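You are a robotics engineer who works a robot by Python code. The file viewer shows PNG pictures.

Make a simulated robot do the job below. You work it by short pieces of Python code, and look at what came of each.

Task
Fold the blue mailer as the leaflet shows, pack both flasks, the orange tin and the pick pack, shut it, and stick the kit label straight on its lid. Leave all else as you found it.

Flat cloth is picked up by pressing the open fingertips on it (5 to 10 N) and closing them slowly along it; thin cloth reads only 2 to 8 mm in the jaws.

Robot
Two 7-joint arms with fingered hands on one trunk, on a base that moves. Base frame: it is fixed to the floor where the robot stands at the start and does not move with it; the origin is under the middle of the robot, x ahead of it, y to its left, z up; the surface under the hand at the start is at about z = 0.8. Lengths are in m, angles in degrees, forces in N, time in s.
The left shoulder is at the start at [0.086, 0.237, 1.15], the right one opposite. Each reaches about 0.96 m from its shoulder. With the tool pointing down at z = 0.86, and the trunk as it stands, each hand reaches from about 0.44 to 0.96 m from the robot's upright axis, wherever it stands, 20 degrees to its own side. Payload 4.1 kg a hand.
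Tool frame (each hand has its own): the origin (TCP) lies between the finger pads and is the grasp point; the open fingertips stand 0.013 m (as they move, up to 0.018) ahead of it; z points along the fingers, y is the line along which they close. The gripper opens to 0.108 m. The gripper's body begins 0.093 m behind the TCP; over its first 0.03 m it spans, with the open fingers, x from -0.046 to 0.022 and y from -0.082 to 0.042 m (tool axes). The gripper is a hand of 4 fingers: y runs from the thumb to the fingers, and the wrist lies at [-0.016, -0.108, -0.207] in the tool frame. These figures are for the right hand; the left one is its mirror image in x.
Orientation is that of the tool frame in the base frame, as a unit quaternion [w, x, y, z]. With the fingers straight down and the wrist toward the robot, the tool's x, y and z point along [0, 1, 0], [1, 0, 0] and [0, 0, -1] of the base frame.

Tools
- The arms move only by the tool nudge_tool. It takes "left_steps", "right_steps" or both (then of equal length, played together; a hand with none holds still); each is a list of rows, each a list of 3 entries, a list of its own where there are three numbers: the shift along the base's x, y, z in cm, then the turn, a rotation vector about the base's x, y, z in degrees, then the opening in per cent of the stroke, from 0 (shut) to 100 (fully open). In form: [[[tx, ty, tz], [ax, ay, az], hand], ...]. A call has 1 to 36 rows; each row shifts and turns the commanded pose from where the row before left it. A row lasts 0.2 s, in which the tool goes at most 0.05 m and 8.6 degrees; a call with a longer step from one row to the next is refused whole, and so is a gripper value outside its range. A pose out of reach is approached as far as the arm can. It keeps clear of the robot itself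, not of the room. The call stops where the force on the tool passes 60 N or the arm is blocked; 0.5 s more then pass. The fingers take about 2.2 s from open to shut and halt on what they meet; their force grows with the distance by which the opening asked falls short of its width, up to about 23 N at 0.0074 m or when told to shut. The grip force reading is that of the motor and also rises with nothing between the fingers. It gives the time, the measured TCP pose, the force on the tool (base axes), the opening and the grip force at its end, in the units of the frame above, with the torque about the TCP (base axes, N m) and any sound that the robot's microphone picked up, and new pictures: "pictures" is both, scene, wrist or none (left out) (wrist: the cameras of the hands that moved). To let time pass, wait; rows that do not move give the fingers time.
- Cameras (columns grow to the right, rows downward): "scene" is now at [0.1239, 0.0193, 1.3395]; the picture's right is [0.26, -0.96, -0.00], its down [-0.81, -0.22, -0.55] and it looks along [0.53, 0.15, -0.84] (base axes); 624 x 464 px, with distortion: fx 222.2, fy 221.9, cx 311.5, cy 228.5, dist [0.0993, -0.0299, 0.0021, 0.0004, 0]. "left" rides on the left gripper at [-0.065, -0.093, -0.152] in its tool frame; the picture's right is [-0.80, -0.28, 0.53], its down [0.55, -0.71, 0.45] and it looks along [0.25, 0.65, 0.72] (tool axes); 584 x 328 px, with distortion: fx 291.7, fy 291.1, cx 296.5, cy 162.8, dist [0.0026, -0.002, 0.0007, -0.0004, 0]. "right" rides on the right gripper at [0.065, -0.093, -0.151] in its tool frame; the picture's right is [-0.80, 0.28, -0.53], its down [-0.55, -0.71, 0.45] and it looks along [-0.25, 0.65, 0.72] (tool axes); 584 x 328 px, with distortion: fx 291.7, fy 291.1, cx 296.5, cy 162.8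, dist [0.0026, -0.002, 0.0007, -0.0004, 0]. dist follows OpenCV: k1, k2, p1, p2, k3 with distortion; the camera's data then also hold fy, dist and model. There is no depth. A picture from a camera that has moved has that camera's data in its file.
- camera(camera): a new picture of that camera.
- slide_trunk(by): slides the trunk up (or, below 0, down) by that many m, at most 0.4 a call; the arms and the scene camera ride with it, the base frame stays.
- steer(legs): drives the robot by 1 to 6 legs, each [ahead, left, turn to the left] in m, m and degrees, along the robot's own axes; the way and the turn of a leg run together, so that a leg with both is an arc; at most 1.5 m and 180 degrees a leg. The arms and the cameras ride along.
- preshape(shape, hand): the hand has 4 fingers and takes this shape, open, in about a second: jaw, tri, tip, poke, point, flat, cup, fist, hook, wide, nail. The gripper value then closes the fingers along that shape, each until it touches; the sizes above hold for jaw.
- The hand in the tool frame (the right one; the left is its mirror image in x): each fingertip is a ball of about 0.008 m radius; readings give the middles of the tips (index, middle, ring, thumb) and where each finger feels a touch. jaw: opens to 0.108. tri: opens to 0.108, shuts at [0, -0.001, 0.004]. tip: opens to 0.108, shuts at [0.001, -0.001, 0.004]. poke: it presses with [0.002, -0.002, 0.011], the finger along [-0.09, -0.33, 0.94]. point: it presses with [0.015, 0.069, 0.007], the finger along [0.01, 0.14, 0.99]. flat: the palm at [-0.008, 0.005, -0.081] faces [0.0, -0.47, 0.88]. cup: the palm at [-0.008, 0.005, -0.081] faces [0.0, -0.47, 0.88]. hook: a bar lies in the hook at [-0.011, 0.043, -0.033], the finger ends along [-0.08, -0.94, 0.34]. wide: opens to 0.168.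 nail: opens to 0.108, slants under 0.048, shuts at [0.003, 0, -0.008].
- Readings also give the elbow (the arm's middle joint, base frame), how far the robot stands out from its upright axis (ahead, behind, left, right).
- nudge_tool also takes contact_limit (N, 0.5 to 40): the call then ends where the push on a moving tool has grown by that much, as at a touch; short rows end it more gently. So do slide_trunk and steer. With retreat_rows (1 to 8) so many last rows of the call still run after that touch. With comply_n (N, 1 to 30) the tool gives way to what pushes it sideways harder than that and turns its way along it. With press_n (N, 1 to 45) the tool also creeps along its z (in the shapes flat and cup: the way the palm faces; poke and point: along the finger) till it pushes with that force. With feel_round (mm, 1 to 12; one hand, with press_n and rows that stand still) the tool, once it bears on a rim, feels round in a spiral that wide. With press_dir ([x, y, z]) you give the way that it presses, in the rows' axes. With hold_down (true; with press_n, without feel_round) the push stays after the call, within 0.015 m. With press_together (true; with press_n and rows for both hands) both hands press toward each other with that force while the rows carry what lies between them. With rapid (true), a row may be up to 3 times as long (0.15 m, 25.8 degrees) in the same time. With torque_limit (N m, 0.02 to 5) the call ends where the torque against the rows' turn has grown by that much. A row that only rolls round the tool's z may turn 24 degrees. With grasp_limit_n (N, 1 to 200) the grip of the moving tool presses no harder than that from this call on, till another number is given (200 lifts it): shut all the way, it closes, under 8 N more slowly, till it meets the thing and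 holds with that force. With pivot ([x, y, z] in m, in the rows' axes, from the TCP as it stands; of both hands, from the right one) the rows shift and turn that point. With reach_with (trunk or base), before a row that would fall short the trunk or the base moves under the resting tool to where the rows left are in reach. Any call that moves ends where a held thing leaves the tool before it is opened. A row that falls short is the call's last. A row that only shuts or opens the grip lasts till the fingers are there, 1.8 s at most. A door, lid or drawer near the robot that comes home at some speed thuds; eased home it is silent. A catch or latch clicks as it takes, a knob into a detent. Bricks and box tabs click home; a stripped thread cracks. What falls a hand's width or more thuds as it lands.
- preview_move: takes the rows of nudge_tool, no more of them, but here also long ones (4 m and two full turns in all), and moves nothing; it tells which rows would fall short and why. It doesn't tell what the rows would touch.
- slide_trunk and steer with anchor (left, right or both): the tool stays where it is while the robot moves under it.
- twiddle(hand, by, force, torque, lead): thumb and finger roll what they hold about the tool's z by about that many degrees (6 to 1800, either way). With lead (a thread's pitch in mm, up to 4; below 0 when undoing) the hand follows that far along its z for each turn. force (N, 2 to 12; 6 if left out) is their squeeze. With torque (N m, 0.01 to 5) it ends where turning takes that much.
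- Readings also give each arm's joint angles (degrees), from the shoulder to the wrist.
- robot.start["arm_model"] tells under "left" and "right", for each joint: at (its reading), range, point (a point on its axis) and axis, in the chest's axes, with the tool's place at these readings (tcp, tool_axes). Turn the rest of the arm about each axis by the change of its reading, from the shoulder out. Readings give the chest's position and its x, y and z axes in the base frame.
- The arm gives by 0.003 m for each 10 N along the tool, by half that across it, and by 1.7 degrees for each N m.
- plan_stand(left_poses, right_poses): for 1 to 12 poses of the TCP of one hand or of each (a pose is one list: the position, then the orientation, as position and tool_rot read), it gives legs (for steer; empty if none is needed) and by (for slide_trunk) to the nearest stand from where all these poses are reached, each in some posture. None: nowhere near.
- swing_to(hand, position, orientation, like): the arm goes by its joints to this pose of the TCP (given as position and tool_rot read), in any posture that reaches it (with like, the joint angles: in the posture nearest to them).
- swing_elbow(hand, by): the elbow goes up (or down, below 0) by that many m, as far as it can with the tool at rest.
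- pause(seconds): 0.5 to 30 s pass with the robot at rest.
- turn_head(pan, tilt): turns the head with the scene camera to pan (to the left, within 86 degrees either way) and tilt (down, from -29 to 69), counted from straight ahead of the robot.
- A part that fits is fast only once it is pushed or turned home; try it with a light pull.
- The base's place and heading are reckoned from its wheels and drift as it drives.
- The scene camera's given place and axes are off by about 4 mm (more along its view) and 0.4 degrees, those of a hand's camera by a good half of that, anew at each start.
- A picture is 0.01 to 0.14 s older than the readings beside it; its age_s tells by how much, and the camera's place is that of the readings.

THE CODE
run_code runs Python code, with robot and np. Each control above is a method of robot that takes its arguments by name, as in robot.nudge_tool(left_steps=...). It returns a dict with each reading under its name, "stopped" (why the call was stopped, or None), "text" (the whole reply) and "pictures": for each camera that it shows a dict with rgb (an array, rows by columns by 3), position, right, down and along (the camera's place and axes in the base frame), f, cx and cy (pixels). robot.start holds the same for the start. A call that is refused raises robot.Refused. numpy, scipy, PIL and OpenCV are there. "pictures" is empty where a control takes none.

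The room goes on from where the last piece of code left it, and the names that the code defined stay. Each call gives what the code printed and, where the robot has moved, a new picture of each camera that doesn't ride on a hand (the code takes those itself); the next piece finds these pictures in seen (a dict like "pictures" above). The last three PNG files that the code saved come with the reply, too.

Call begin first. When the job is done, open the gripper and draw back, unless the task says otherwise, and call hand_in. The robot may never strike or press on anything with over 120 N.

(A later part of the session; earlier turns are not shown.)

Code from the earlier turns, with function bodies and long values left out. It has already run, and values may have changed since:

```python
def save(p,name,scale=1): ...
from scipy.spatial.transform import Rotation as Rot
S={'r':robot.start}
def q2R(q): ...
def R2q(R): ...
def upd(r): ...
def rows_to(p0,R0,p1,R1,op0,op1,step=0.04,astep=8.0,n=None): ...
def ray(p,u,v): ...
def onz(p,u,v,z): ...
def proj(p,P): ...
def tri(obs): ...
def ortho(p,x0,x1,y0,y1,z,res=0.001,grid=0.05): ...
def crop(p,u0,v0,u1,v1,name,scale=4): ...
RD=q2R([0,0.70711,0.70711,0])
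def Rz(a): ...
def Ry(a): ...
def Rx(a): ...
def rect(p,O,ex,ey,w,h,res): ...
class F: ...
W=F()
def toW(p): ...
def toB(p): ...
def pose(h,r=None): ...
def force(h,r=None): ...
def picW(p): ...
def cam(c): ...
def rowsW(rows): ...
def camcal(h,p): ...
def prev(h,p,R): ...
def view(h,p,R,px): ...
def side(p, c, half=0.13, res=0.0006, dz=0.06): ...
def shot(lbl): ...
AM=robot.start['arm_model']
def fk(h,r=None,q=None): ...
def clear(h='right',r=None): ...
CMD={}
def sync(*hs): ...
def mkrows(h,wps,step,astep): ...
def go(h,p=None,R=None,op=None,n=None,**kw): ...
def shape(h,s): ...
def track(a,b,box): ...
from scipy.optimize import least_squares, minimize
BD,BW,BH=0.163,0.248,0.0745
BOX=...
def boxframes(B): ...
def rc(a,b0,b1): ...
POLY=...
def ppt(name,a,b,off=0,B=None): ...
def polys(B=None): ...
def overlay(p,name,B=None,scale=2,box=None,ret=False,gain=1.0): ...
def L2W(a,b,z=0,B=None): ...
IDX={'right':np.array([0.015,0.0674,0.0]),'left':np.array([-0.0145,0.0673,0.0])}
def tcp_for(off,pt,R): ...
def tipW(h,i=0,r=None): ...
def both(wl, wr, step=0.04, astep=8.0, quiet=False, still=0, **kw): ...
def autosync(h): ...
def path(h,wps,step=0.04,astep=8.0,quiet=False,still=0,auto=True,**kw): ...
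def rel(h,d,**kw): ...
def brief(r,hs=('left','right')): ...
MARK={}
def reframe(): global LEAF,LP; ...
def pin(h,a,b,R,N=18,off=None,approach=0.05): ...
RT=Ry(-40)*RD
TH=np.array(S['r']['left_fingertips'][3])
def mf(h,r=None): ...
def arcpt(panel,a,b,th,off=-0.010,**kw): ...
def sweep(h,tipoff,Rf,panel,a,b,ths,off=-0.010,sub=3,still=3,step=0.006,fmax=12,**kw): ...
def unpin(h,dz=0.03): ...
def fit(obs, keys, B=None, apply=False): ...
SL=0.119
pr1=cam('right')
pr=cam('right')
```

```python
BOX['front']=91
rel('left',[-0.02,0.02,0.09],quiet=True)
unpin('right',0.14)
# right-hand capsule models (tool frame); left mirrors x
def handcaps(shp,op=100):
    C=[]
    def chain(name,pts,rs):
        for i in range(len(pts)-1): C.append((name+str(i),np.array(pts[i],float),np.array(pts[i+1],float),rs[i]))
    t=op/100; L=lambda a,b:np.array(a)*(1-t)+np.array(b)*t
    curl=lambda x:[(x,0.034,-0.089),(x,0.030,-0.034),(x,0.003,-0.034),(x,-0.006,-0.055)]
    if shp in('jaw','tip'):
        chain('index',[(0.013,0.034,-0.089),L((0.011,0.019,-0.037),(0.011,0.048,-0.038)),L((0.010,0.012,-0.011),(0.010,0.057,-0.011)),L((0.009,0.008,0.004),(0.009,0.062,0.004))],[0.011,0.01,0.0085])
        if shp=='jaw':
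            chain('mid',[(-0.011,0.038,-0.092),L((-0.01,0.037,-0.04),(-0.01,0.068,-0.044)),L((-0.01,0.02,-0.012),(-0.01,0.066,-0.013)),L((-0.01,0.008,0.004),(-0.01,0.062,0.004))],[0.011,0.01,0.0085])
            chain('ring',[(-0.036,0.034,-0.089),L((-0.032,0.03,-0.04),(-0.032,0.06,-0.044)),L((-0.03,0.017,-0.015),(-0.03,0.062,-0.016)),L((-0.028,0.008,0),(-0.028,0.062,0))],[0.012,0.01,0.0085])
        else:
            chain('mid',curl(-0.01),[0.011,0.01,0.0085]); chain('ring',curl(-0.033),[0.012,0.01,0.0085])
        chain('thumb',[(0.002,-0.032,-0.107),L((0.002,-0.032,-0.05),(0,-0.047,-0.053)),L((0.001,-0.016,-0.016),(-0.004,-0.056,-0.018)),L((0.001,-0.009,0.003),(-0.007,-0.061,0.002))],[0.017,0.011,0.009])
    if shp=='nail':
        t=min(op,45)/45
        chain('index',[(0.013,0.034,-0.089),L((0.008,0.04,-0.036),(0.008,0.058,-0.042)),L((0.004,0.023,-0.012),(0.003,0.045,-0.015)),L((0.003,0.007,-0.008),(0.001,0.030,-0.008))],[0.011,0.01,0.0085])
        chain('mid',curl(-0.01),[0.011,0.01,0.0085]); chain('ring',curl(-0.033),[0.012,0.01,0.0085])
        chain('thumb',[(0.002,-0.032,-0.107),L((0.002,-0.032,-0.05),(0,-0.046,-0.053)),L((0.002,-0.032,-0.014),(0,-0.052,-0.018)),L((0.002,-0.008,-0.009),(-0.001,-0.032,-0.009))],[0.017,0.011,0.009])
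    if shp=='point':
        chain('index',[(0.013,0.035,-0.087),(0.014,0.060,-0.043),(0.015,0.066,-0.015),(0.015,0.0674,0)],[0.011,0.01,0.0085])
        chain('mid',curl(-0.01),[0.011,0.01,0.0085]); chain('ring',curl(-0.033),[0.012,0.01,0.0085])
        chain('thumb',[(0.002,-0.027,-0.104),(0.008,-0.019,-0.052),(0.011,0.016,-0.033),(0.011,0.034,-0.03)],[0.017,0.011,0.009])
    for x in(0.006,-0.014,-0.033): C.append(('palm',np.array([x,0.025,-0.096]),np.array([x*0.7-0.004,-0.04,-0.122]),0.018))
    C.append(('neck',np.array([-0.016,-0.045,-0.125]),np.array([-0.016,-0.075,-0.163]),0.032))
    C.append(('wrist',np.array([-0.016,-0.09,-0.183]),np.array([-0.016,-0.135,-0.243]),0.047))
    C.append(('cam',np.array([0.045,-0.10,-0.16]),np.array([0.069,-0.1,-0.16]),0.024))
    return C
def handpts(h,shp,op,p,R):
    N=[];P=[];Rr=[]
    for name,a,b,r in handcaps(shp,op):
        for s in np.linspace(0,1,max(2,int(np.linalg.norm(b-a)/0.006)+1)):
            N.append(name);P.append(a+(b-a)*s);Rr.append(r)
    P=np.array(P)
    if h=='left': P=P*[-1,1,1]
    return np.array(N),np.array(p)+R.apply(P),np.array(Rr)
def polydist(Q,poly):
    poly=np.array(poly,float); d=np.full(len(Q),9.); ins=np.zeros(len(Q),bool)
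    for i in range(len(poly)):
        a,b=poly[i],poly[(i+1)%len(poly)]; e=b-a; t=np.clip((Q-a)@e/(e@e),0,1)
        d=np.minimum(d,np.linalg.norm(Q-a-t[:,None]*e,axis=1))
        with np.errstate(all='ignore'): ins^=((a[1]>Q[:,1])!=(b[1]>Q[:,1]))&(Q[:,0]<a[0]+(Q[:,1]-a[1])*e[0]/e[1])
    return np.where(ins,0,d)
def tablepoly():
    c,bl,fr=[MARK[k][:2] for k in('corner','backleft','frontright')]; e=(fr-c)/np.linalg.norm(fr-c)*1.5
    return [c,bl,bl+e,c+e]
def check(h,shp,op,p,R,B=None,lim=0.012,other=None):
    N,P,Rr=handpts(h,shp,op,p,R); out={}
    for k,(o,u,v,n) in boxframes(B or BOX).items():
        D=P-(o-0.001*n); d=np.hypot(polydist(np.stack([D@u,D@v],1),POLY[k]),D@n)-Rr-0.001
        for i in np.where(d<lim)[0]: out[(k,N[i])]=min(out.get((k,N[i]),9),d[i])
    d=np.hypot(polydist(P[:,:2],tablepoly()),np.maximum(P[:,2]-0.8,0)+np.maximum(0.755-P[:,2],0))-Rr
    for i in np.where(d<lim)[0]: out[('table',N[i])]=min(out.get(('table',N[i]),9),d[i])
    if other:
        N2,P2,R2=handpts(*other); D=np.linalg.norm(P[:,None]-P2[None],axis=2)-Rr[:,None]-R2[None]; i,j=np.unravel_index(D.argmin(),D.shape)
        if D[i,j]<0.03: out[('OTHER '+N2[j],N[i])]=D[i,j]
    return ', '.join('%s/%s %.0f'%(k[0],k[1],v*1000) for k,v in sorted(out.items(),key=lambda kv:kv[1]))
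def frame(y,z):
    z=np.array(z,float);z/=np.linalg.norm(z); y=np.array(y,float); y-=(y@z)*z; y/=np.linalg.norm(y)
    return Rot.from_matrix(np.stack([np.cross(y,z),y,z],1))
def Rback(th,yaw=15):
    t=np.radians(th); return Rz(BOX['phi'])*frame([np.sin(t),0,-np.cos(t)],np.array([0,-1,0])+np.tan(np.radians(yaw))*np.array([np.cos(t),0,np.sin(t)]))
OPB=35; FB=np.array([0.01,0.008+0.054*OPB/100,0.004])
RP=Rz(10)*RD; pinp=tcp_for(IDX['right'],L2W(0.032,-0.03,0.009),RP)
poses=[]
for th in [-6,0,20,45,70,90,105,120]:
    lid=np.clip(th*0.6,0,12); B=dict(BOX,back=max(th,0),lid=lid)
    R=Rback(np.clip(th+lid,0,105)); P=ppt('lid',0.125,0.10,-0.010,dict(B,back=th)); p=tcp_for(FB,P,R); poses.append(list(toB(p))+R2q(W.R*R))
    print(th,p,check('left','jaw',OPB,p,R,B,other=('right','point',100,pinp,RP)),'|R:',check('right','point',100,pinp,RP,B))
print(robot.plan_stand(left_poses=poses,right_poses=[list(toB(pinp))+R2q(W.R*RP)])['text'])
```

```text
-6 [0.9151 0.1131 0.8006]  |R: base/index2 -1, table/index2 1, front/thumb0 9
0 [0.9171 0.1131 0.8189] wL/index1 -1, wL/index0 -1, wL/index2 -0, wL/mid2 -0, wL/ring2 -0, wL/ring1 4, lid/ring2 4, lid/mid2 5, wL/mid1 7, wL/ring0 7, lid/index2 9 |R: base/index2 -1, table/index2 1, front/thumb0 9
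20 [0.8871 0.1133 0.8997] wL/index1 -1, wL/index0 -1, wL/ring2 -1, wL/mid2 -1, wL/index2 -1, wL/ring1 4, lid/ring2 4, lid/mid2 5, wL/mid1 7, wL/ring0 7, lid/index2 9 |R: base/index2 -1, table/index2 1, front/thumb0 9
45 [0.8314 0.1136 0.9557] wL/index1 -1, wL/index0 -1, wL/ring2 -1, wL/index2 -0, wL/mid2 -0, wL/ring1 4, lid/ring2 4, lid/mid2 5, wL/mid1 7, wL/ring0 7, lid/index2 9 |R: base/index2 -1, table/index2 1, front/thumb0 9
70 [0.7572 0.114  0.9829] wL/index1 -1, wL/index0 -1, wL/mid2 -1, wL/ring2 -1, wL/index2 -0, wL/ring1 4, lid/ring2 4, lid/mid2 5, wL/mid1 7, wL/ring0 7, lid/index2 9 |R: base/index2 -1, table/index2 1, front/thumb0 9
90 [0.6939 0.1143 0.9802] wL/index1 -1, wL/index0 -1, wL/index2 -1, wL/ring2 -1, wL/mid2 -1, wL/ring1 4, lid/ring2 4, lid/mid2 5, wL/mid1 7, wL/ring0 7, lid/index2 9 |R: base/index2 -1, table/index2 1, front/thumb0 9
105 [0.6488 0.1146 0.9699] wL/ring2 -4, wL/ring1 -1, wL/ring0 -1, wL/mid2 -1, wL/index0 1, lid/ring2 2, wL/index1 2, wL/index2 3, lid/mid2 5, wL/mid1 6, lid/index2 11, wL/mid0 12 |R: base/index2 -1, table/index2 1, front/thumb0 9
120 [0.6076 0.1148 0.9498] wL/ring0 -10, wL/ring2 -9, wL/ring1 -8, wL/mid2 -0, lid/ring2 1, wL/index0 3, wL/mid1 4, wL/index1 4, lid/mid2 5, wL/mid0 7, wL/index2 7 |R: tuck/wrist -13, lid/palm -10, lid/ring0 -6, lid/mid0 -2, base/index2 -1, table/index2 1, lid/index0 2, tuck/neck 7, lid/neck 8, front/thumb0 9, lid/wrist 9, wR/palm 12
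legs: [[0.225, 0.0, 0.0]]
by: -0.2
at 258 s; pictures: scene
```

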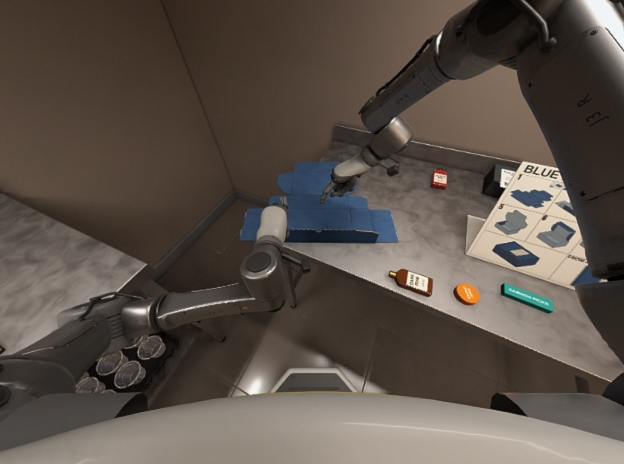

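```python
def mind(h,shp,op,p,R,B,skip=()):
    N,P,Rr=handpts(h,shp,op,p,R); m=9
    for k,(o,u,v,n) in boxframes(B).items():
        if k in skip: continue
        D=P-(o-0.001*n); m=min(m,(np.hypot(polydist(np.stack([D@u,D@v],1),POLY[k]),D@n)-Rr-0.001).min())
    return m
B=dict(BOX,back=122,lid=13); res=[]
for a in(-0.02,-0.005,0.01):
  for b in(-0.075,-0.09,-0.105):
    for yaw in(50,70,90):
      for tilt in(0,-15,-30):
        for roll in (0,-12,-24):
          R=Ry(roll)*Rz(yaw)*Ry(tilt)*RD; p=tcp_for(IDX['right'],L2W(a,b,0.009),R)
          m=mind('right','point',100,p,R,B,skip=('base','sR','pR','iR')); N,P,Rr=handpts('right','point',100,p,R); low=(P[:,2]-Rr-0.802)[~np.char.startswith(N,'index')].min()
          res.append((round(min(m,low),4),a,b,yaw,tilt,roll))
res.sort(reverse=True)
for b in(-0.075,-0.09,-0.105): print([x for x in res if x[2]==b][:4])
def fkc(h,q):
    m=AM[h]; pts=[np.array(p,float) for p in m['point']]+[np.array(m['tcp'],float)]; ax=[np.array(a,float)/np.linalg.norm(a) for a in m['axis']]
    M=np.eye(3); t=np.zeros(3); out=[]
    for i in range(7):
        out.append(M@pts[i]+t); Ri=Rot.from_rotvec(ax[i]*np.radians(q[i]-m['at'][i])).as_matrix()
        t=t+M@(pts[i]-Ri@pts[i]); M=M@Ri
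    out.append(M@pts[7]+t); return np.array(out),M@np.array(m['tool_axes']).T
def ik(h,p,R,q0,w=0.002):
    rg=np.array(AM[h]['range']); q0=np.clip(q0,rg[:,0]+1,rg[:,1]-1); mid=rg.mean(1); half=(rg[:,1]-rg[:,0])/2
    def f(q):
        P,M=fkc(h,q); return np.r_[(P[7]-p)*10,Rot.from_matrix(M@R.as_matrix().T).as_rotvec()*2,w*(q-q0)/57,0.02*((q-mid)/half)**5]
    s=least_squares(f,q0,bounds=(rg[:,0],rg[:,1]),x_scale=50); return s.x,np.linalg.norm(s.fun[:6])
def inchest(p,R,st):
    Rs=Rz(st[2]).inv(); return Rs.apply(np.array(p)-[st[0],st[1],0])-[0.005,0,st[3]],Rs*R
for st in [(0.14,0.06,-15,1.26),(0.2,0.1,-24,1.26),(0.17,0.08,-20,1.20)]:
    q=np.array(AM['left']['at']); print(st)
    for th in [-6,45,90,120]:
        lid=np.clip(th*0.6,0,12); R=Rback(np.clip(th+lid,0,120),yaw=10); p=tcp_for(FB,ppt('lid',0.125,0.10,-0.010,dict(BOX,back=th,lid=lid)),R)
        q,e=ik('left',*inchest(p,R,st),q); print('  ',th,np.round(q),round(e,3),fkc('left',q)[0][3]+[0,0,st[3]])
```

```text
[(np.float64(0.002), -0.02, -0.075, 70, -15, -12), (np.float64(0.0017), -0.005, -0.075, 70, -15, -24), (np.float64(-0.0048), -0.005, -0.075, 50, -15, 0), (np.float64(-0.0055), -0.02, -0.075, 90, -30, -24)]
[(np.float64(0.0045), -0.005, -0.09, 70, -15, -24), (np.float64(0.002), -0.02, -0.09, 70, -15, -12), (np.float64(-0.0037), -0.005, -0.09, 50, -15, 0), (np.float64(-0.0053), 0.01, -0.09, 50, -15, -12)]
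[(np.float64(0.0047), -0.005, -0.105, 70, -15, -24), (np.float64(0.003), -0.02, -0.105, 70, -15, -12), (np.float64(-0.0003), 0.01, -0.105, 50, -15, 0), (np.float64(-0.0023), 0.01, -0.105, 70, -15, -24)]
(0.14, 0.06, -15, 1.26)
   -6 [ 31.  30. -13.  61.  84. -66. 107.] 0.0 [0.2981 0.3998 0.9948]
   45 [  7.  26.  -3. 107.  69. -41.  84.] 0.0 [0.1434 0.4059 0.9232]
   90 [ -9.  11.  10. 117. 105. -45.   9.] 0.0 [0.0332 0.3197 0.8864]
   120 [-16.   4.  15. 112. 122. -62. -24.] 0.0 [-0.0144  0.2706  0.8858]
(0.2, 0.1, -24, 1.26)
   -6 [ 12.  27.   1.  86.  72. -69. 119.] 0.0 [0.1773 0.4105 0.9347]
   45 [ -8.  23.   1. 122.  58. -39.  92.] 0.0 [0.0401 0.3919 0.9092]
   90 [-22.  35. -22. 120.  12.  21.  97.] 0.0 [-0.0529  0.4408  0.9548]
   120 [-25.  37. -33. 114.  13.  42.  73.] 0.0 [-0.0749  0.4491  0.9694]
(0.17, 0.08, -20, 1.2)
   -6 [ 19.  33.  -5.  85.  78. -69. 124.] 0.0 [0.2249 0.4366 0.9101]
   45 [  1.  24.   4. 122.  59. -48.  96.] 0.0 [0.1037 0.3989 0.8535]
   90 [-17.  19.   6. 132.  99. -30.  21.] 0.0 [-0.0201  0.366   0.8478]
   120 [-25.   6.  14. 128. 122. -52. -19.] 0.0 [-0.0725  0.2788  0.8428]
at 258 s; pictures: none, as the robot has not moved
```

```python
def benchclear(r=None):
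    P=fk('left',r); Q=np.vstack([np.linspace(P[i],P[i+1],8) for i in range(2,7)])
    e1=(MARK['backleft']-MARK['corner'])[:2]; e1/=np.linalg.norm(e1); e2=np.array([-e1[1],e1[0]]); c=MARK['bench'][:2]
    return np.hypot(polydist(Q[:,:2],[c,c+e2*0.7,c+e2*0.7-e1*1.5,c-e1*1.5]),np.maximum(Q[:,2]-0.81,0)).min()
sync()
both([([0.56,0.25,1.02],Rz(-20)*RD)],[([0.56,-0.12,1.02],Rz(20)*RD)],quiet=True)
shape('left','jaw')
r=upd(robot.steer(legs=[[0.07,0.05,0],[0.07,0,-15]])); print(r['stopped'],r['robot x, y, heading'])
reframe()
go('right',L2W(-0.06,-0.12,0.21),Rz(BOX['phi']+10)*RD,quiet=True,still=2)
go('left',L2W(0.03,0.21,0.21),Rz(BOX['phi']-25)*RD,quiet=True,still=2)
pr=cam('right'); overlay(pr,'r2.png'); pl=cam('left'); overlay(pl,'r1.png'); print(clear(),benchclear())
```

```text
None [-0.2204, 0.0617, 31.6]
box [0.5093 0.0747 0.    ] 14.6847 {'corner': array([0.403 , 0.2483, 0.8   ]), 'backleft': array([1.0873, 0.137 , 0.8   ]), 'frontright': array([ 0.2824, -0.4632,  0.8   ]), 'bench': array([0.2014, 0.5763, 0.8   ]), 'rum': array([ 0.3729, -0.2635,  0.82  ]), 'tin': array([ 0.3735, -0.4058,  0.82  ]), 'picks': array([ 0.4073, -0.5622,  0.82  ]), 'punch': array([ 0.8958, -0.3709,  0.82  ])}
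0.41214632449639094 0.45248548395795096
at 270 s; pictures: scene, r2.png, r1.png
```

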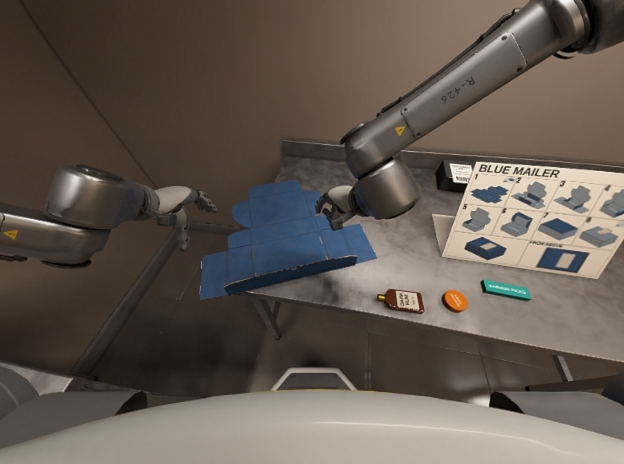

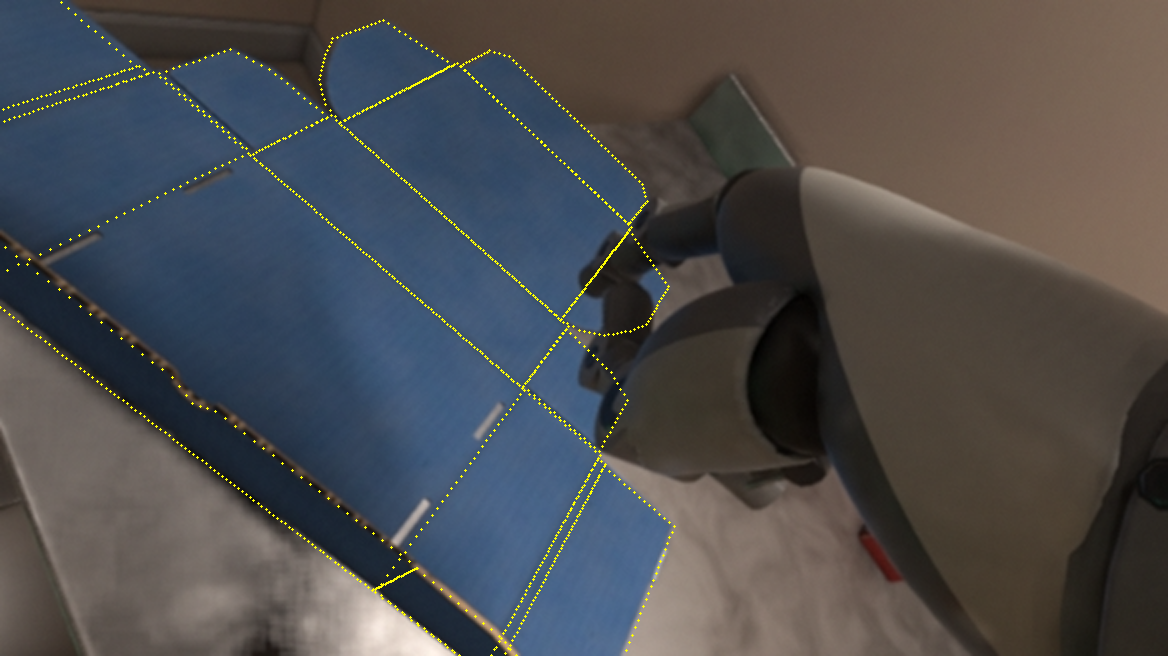

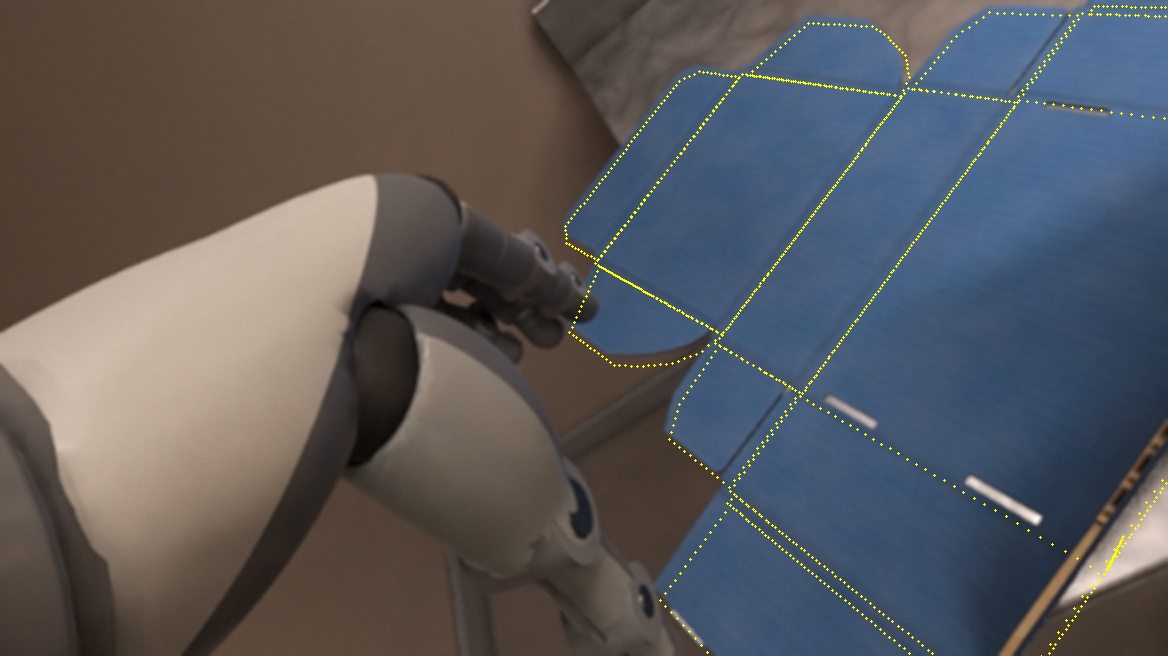

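```python
fit([(pr,(396,543),'base',-SL,-0.058),(pr,(427,502),'base',-SL,-0.025),(pr,(477,437),'base',-SL,0.025),(pr,(502,405),'base',-SL,0.058),(pr,(100,237),'base',SL,-0.025),(pr,(231,170),'base',SL,0.058),
     (pl,(1040,521),'base',SL,-0.058),(pl,(967,481),'base',SL,-0.025),(pl,(876,425),'base',SL,0.025),(pl,(827,399),'base',SL,0.058),(pl,(1108,112),'base',-SL,0.025),(pl,(1046,104),'base',-SL,0.058)],['x','y','phi'],apply=True)
def RB(yaw=0,tilt=0,roll=0): return Rz(BOX['phi'])*Ry(roll)*Rz(yaw)*Ry(tilt)*RD
RP=RB(35); pinp=tcp_for(IDX['right'],L2W(0.022,-0.04,0.009),RP)
print(check('right','point',100,pinp,RP,dict(BOX,back=95,lid=13)))
r=pin('right',0.022,-0.04,RP,N=20,approach=0.12)
R0=Rback(0,10); P0=ppt('lid',0.127,0.10,-0.026); p0=tcp_for(FB,P0,R0); out=Rz(BOX['phi']).apply([0,1,0])
print(check('left','jaw',OPB,p0,R0)); print(prev('left',p0+out*0.09+[0,0,0.05],R0))
```

```text
{'x': 0.5137, 'y': 0.0755, 'phi': 14.108} res mm [1.9 4.6 2.2 2.4 4.8 1.1 1.8 0.8 3.7 2.5 4.  4. ]
base/index2 -1, table/index2 1
t=275.1 stopped=None
 right p=[ 0.5125 -0.018   0.8054] rv=[ 1.4 -1.8 48.9] F=[-4.3 -3.9 15.9] T=[ 1.03 -0.55  0.12] op=0.0000 gf=0.0 leaf=0.28
  right_mean force: [-2.45 -3.68 12.45]
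  right_still pressing with: 20
  right_touch: [[0.0168, 0.0713, 0.0049], None, None, None]

every row is in reach
left fingertips at the last pose, as now bent (base frame): [[0.213, 0.748, 0.793], [0.204, 0.734, 0.792], [0.191, 0.721, 0.792], [0.203, 0.737, 0.915]]
at 275 s; pictures: scene
```

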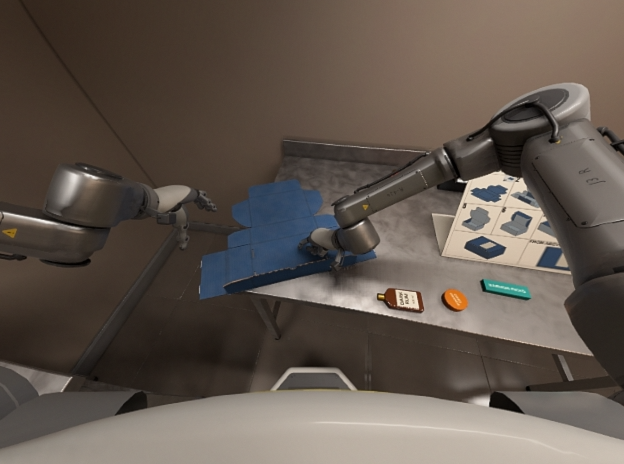

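```python
go('left',p0+out*0.09+[0,0,0.15],R0,op=OPB,quiet=True)
go('left',p0+out*0.09,R0,quiet=True,still=2)
print(S['r']['left_joint angles'],benchclear(),S['r']['left_fingertips'])
go('left',p0,R0,step=0.015,still=2)
print([tipW('left',i) for i in range(4)])
pl=cam('left'); overlay(pl,'r1.png')
```

```text
[44.6, 51.1, -58.3, 48.2, 138.9, -55.2, 85.1] 0.3336298504660856 [[-0.0077, 0.026, 0.0034], [0.0098, 0.0265, 0.0043], [0.0273, 0.0268, 0.0018], [0.0019, -0.027, 0.0028]]
t=283.4 stopped=None
 left p=[0.7397 0.2688 0.8033] rv=[-86.6  56.1  86.9] F=[-0.6 -0.1 -0.9] T=[ 0.01 -0.03  0.  ] op=0.0396 gf=0.0
  left_mean force: [ 0.25 -0.2  -0.33]
  right_still pressing with: 20
  right_touch: [[0.0171, 0.0721, 0.0044], None, None, None]
[array([0.748 , 0.2689, 0.7773]), array([0.7325, 0.2609, 0.7768]), array([0.7155, 0.2559, 0.7765]), array([0.7392, 0.2654, 0.8303])]
at 283 s; pictures: scene, r1.png
```

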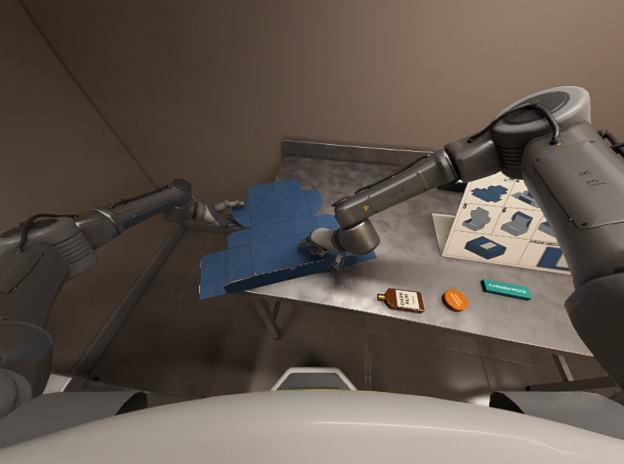

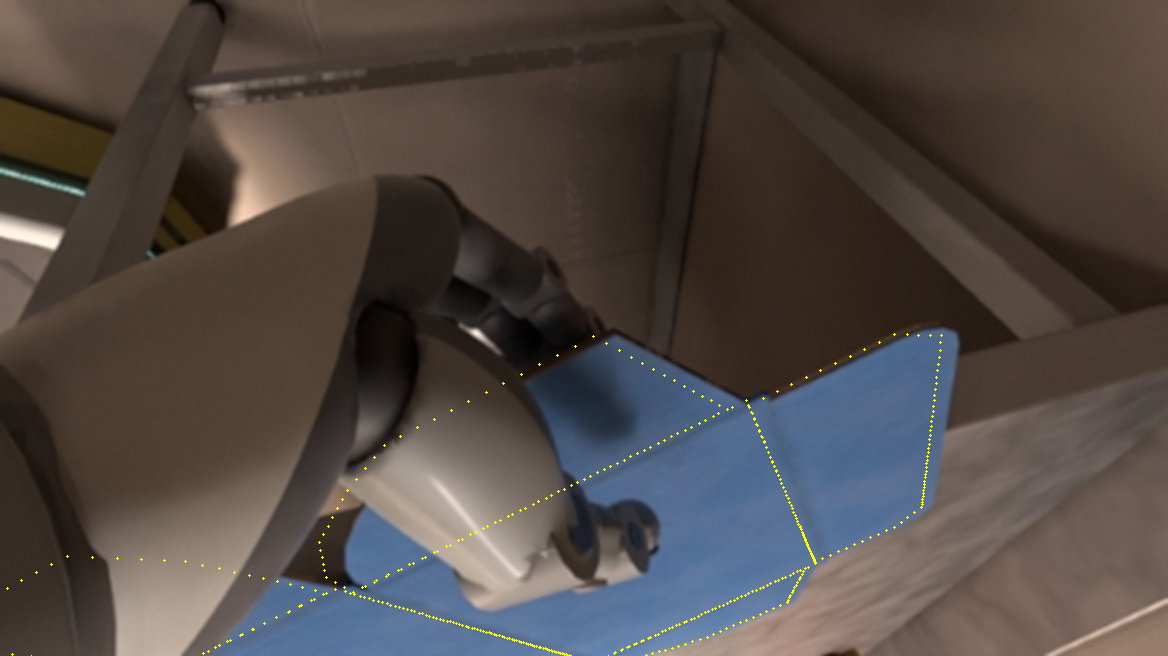

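```python
def backpose(th,lid,off=-0.010):
    R=Rback(np.clip(th+lid,0,128),10); return tcp_for(FB,ppt('lid',0.122,0.10,off,dict(BOX,back=th,lid=lid)),R),R
def backsweep(seq,still=3):
    for i,(th,lid) in enumerate(seq[1:]):
        a=np.array(seq[i]); b=np.array([th,lid]); n=int(max(1,abs(b-a).sum()/4))
        r=path('left',[backpose(*x) for x in np.linspace(a,b,n+1)[1:]],step=0.012,astep=5,quiet=True,still=still,auto=False)
        o,u,v,nn=boxframes(dict(BOX,back=th,lid=lid))['lid']; f=mf('left')
        print(th,lid,'F',np.round(f,1),'Fn %.2f'%(f@nn),r.get('left_touch'),'err',np.round(pose('left')[0]-CMD['left'][0],3),'bench %.2f'%benchclear(),r['stopped'] or '')
        if r['stopped'] or np.linalg.norm(f)>9 or 'out of reach' in r['text']: break
backsweep([(-4,0),(0,0),(10,6),(25,9),(45,9)])
pl=cam('left'); overlay(pl,'r1.png',B=dict(BOX,back=45,lid=9)); pr=cam('right'); overlay(pr,'r2.png',B=dict(BOX,back=45,lid=9))
```

```text
0 0 F [-0.2 -0.1  0.1] Fn 0.10 None err [ 0.001 -0.002 -0.   ] bench 0.36 
10 6 F [ 0.  -0.1 -1. ] Fn -0.97 [[-0.0086, 0.0203, 0.0041], [0.0095, 0.0202, 0.0041], None, None] err [-0.    -0.     0.002] bench 0.35 
25 9 F [ 1.2  0.8 -1.6] Fn -2.04 [[-0.009, 0.0195, 0.0043], [0.0101, 0.0199, 0.0037], None, None] err [-0.001 -0.001 -0.001] bench 0.34 
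45 9 F [ 1.5  0.8 -0.8] Fn -1.83 [[-0.0076, 0.0192, 0.0032], [0.0108, 0.0199, 0.0046], None, None] err [ 0.    -0.001  0.   ] bench 0.31
at 292 s; pictures: scene, r1.png, r2.png
```

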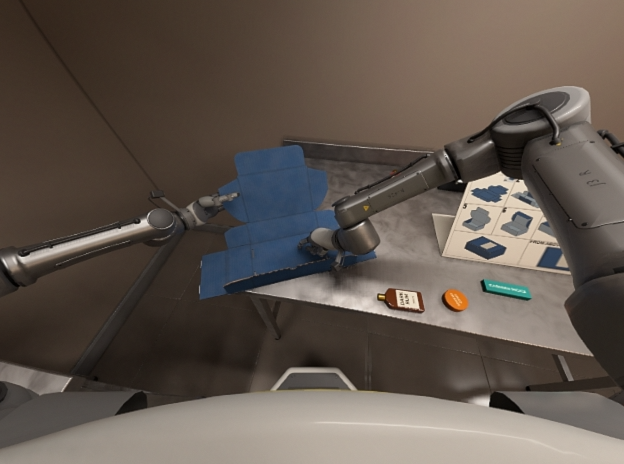

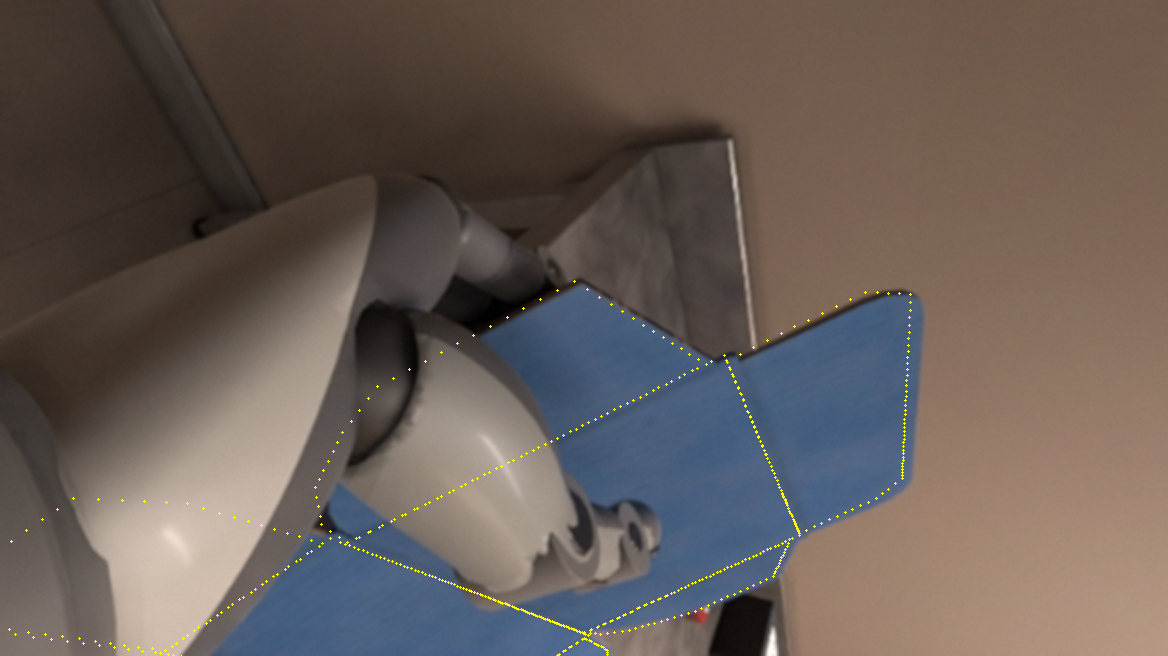

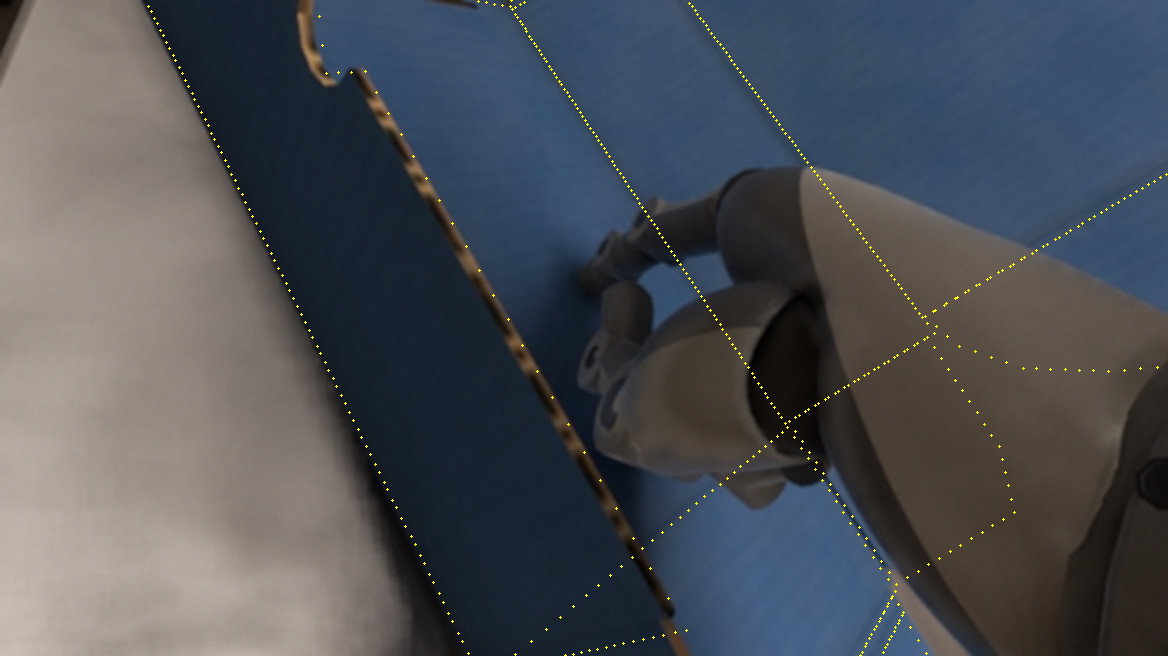

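```python
backsweep([(45,9),(68,9),(90,10)])
pl=cam('left'); overlay(pl,'r1.png',B=dict(BOX,back=90,lid=10)); pr=cam('right'); overlay(pr,'r2.png',B=dict(BOX,back=90,lid=10))
backsweep([(90,10),(72,4),(55,0)])
B=dict(BOX,back=123,lid=13)
for b in(-0.15,-0.17):
  for yaw,tilt,roll in[(90,0,0),(90,-15,0),(80,-15,0),(90,-15,-10)]:
    R=RB(yaw,tilt,roll); print(b,yaw,tilt,roll,check('right','point',100,tcp_for(IDX['right'],L2W(-0.01,b,0.009),R),R,B,lim=0.02))
```

```text
68 9 F [1.2 0.8 0.3] Fn -1.24 [None, [0.0097, 0.0197, 0.0037], [0.0272, 0.0206, 0.0004], None] err [-0.    -0.002  0.   ] bench 0.24 
90 10 F [ 1.1  0.5 -0.1] Fn -1.16 [None, [0.0104, 0.0199, 0.0037], None, None] err [ 0.001 -0.002  0.001] bench 0.20 
72 4 F [ 0.9  0.1 -0.4] Fn -0.93 [None, [0.0095, 0.0201, 0.0041], None, None] err [ 0.001 -0.002 -0.   ] bench 0.24 
55 0 F [ 0.2  0.2 -0.5] Fn -0.44 None err [ 0.001 -0.003 -0.   ] bench 0.32 
-0.15 90 0 0 wR/palm -4, ebR/ring0 -3, sR/index2 -1, table/index2 1, wR/index0 2, wR/mid0 3, ebR/ring1 4, sR/index1 12, ebR/ring2 13, table/index1 14, base/index2 18, wR/ring0 18, ebR/mid0 20
-0.15 90 -15 0 sR/index2 -1, ebR/ring0 -0, table/index2 1, ebR/ring1 10, sR/index1 11, table/index1 13, iR/mid1 13, iR/ring1 13, iR/thumb1 15, pR/thumb1 15, iR/mid2 15, iR/ring2 15, table/mid1 15, table/ring1 15, sR/thumb1 16, pR/mid1 16, pR/ring1 16, iR/thumb2 17, table/thumb1 17, pR/thumb2 17, table/mid2 17, table/ring2 17, sR/thumb2 17, base/index2 18, sR/mid1 18, sR/ring1 18, iR/thumb0 18, sR/ring0 18, pR/mid2 18, pR/ring2 18, pR/ring0 19, table/thumb2 19, sR/mid0 19, pR/mid0 20, table/thumb0 20
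-0.15 80 -15 0 sR/index2 -2, table/index2 0, ebR/ring0 10, sR/index1 11, table/index1 13, iR/mid1 13, iR/ring1 13, iR/thumb1 15, pR/thumb1 15, iR/mid2 15, iR/ring2 15, table/mid1 15, table/ring1 15, sR/thumb1 16, iR/thumb2 17, table/thumb1 17, pR/thumb2 17, table/mid2 17, table/ring2 17, pR/mid1 17, sR/thumb2 17, ebR/ring1 18, base/index2 18, iR/thumb0 18, pR/ring1 18, pR/ring0 18, sR/ring0 18, iR/ring0 18, table/thumb2 19, sR/mid1 19, sR/mid0 19, pR/mid0 19, sR/ring1 20, table/thumb0 20
-0.15 90 -15 -10 sR/index2 -1, table/index2 1, ebR/ring0 6, ebR/ring1 10, sR/index1 11, table/index1 13, iR/thumb1 15, pR/thumb1 15, sR/thumb1 16, iR/thumb2 17, table/thumb1 17, pR/thumb2 17, iR/mid1 17, sR/thumb2 18, base/index2 18, iR/thumb0 19, iR/mid2 19, table/thumb2 19, table/mid1 19, pR/mid1 20
-0.17 90 0 0 sR/index2 -1, table/index2 1, ebR/ring0 3, ebR/ring1 7, sR/index1 12, table/index1 14, wR/palm 15, wR/index0 16
-0.17 90 -15 0 sR/index2 -1, table/index2 1, ebR/ring0 11, sR/index1 11, table/index1 13, iR/mid1 13, iR/ring1 13, iR/thumb1 15, iR/mid2 15, iR/ring2 15, table/mid1 15, table/ring1 15, ebR/ring1 16, iR/thumb2 17, table/thumb1 17, table/mid2 17, table/ring2 17, iR/thumb0 18, iR/ring0 18, pR/thumb2 18, table/thumb2 19, pR/ring0 19, iR/mid0 19, table/thumb0 20
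-0.17 80 -15 0 sR/index2 -2, table/index2 0, sR/index1 11, table/index1 13, iR/mid1 13, iR/ring1 13, iR/thumb1 15, iR/mid2 15, iR/ring2 15, table/mid1 15, table/ring1 15, iR/thumb2 17, table/thumb1 17, table/mid2 17, table/ring2 17, iR/thumb0 18, iR/ring0 18, pR/thumb2 19, table/thumb2 19, iR/mid0 19, table/thumb0 20
-0.17 90 -15 -10 sR/index2 -1, table/index2 1, sR/index1 11, table/index1 13, ebR/ring0 13, iR/thumb1 15, ebR/ring1 16, iR/thumb2 17, table/thumb1 17, iR/mid1 17, iR/thumb0 19, iR/mid2 19, pR/thumb2 19, table/thumb2 19, table/mid1 19
at 302 s; pictures: scene, r1.png, r2.png
```

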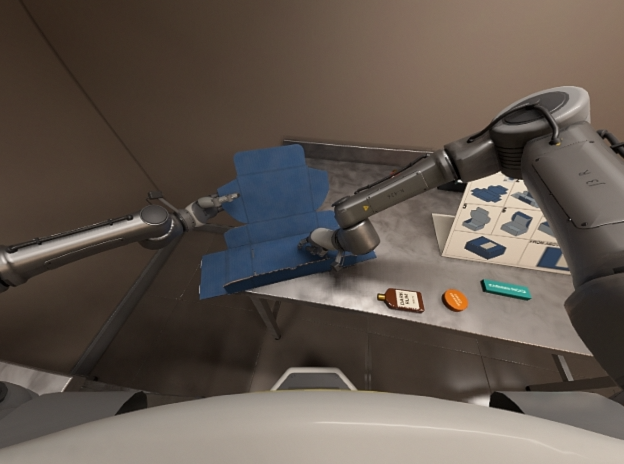

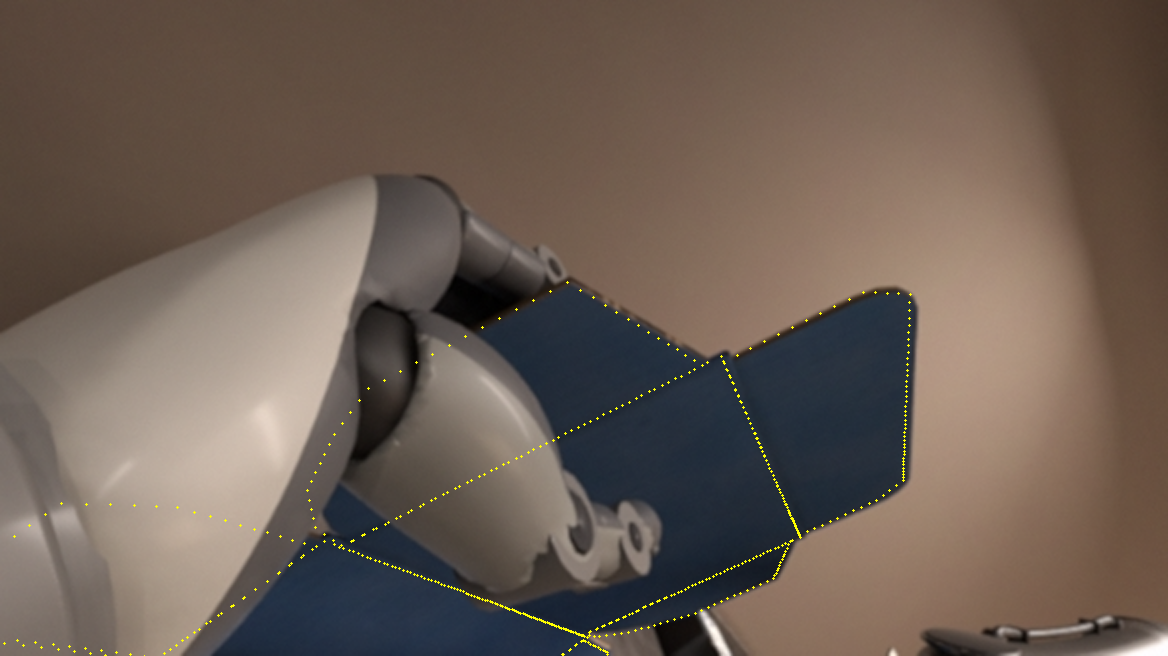

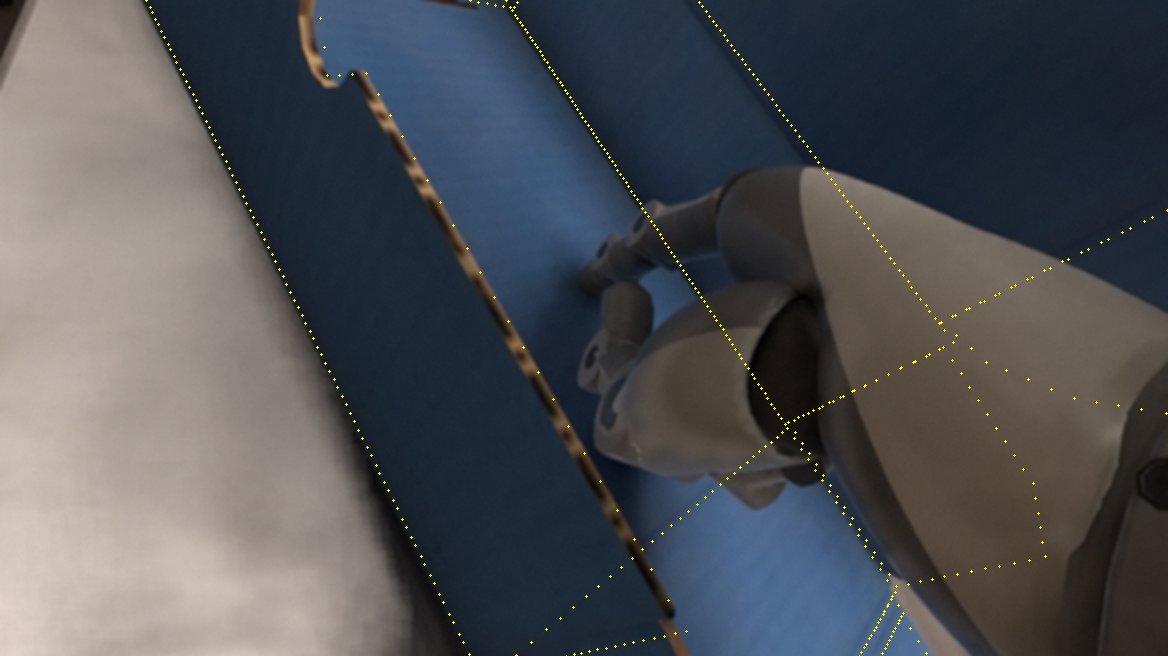

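```python
unpin('right',0.09)
r=pin('right',-0.015,-0.17,RB(80,-12),N=22,approach=0.09)
backsweep([(55,0),(80,8),(100,10),(112,11)])
pr=cam('right'); overlay(pr,'r2.png',B=dict(BOX,back=112,lid=11))
ps=cam('scene'); overlay(ps,'a.png',B=dict(BOX,back=112,lid=11),scale=4,box=(170,120,430,330))
```

```text
t=308.8 stopped=None
 right p=[ 0.5595 -0.1564  0.7894] rv=[ 11.6 -10.5  93.4] F=[ 0.4 -6.5 16.8] T=[1.17 0.32 0.06] op=0.0000 gf=0.1 leaf=0.14
  right_mean force: [ 0.58 -3.76 10.81]
  right_still pressing with: 22
  right_touch: [[0.0153, 0.0697, 0.0021], None, None, None]
80 8 F [ 0.6  0.2 -0.2] Fn -0.59 [[-0.0082, 0.0205, 0.0035], None, None, None] err [ 0.001 -0.003  0.002] bench 0.21 
100 10 F [0.7 0.7 0.5] Fn -1.01 [[-0.0088, 0.0188, 0.0052], None, None, None] err [ 0.    -0.003  0.001] bench 0.18 
112 11 F [ 0.6 -0.6  0.3] Fn -0.55 [[-0.0088, 0.0204, 0.0038], None, None, None] err [ 0.    -0.003 -0.001] bench 0.17
at 317 s; pictures: scene, r2.png, a.png
```

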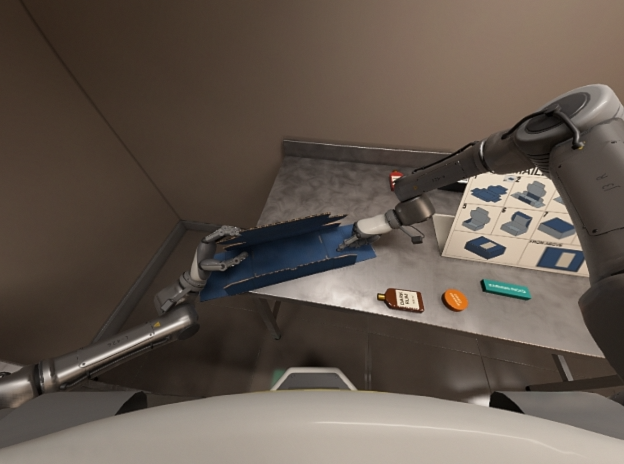

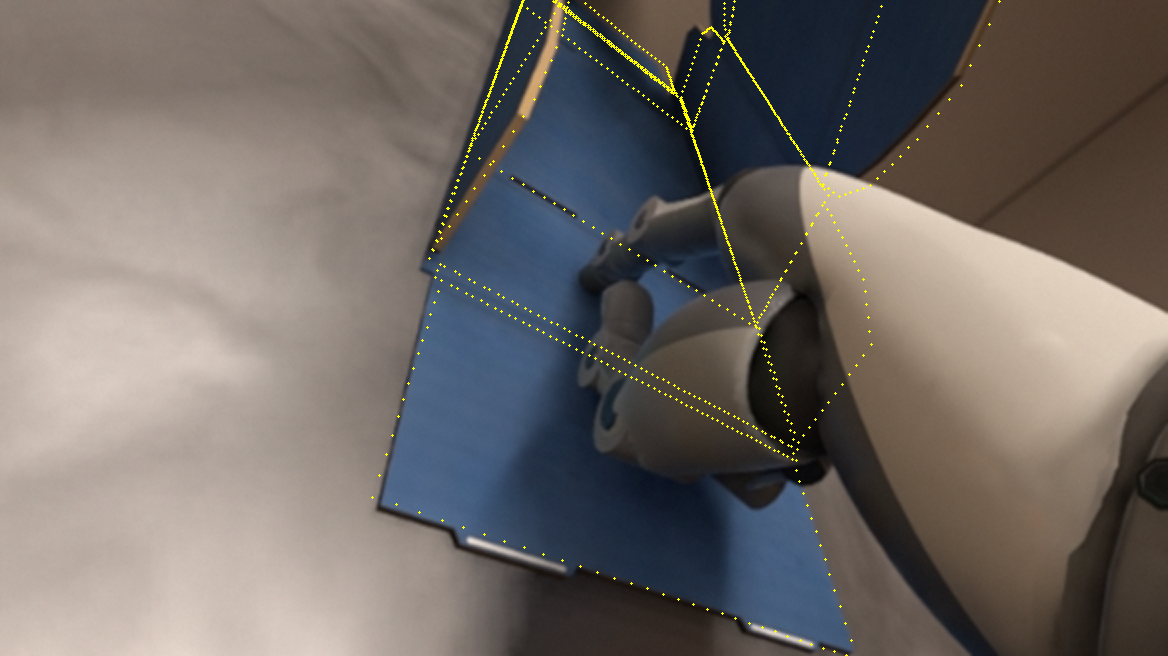

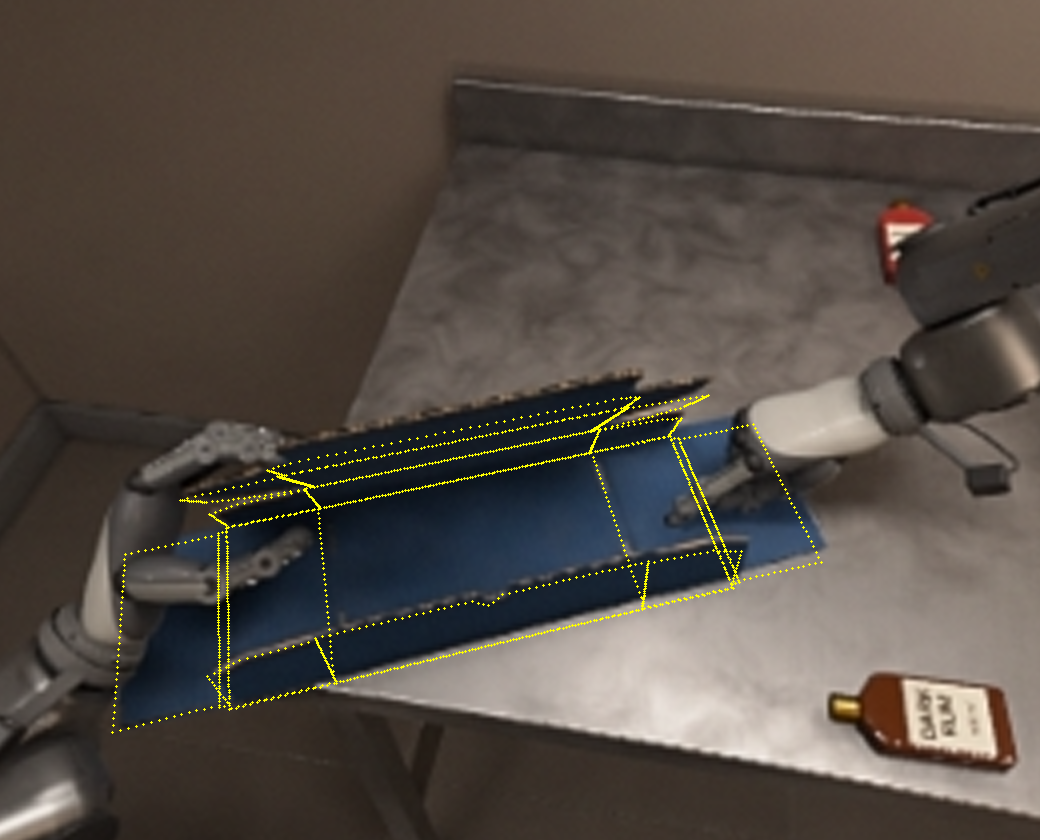

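```python
o=fit([(pr,(695,28),'ebL',0.058,0.076),(pr,(960,75),'wR',0.065,0.065)],['back','lid'],B=dict(BOX,back=112,lid=11))
p,R=backpose(118,10); print(check('left','jaw',OPB,p,R,dict(BOX,back=120,lid=7)))
backsweep([(112,11),(117,10)])
pr1=cam('right'); overlay(pr1,'r1.png',B=dict(BOX,back=120,lid=7))
backsweep([(117,10),(100,4),(82,0)],still=4)
pr=cam('right'); overlay(pr,'r2.png',B=dict(BOX,back=90,lid=0))
ps=cam('scene'); overlay(ps,'a.png',B=dict(BOX,back=90,lid=0),scale=4,box=(170,120,430,330))
```

```text
{'back': 118.6166, 'lid': -1.8421} res mm [2.7 1.7]
wL/index1 -1, wL/index0 -0, wL/index2 0, wL/mid2 0, wL/ring2 1, lid/mid2 3, lid/ring2 4, wL/ring1 5, lid/index2 5, wL/mid1 8, iL/wrist 8, wL/ring0 9
117 10 F [0.7 0.  0.9] Fn -1.06 [[-0.0083, 0.0195, 0.0049], None, None, None] err [ 0.001 -0.004 -0.001] bench 0.16 
100 4 F [ 0.8 -0.1  0.2] Fn -0.81 None err [ 0.001 -0.003  0.   ] bench 0.19 
82 0 F [-0.1  0.1 -0. ] Fn 0.09 None err [ 0.001 -0.003 -0.001] bench 0.22
at 324 s; pictures: scene, r1.png, r2.png, a.png
```

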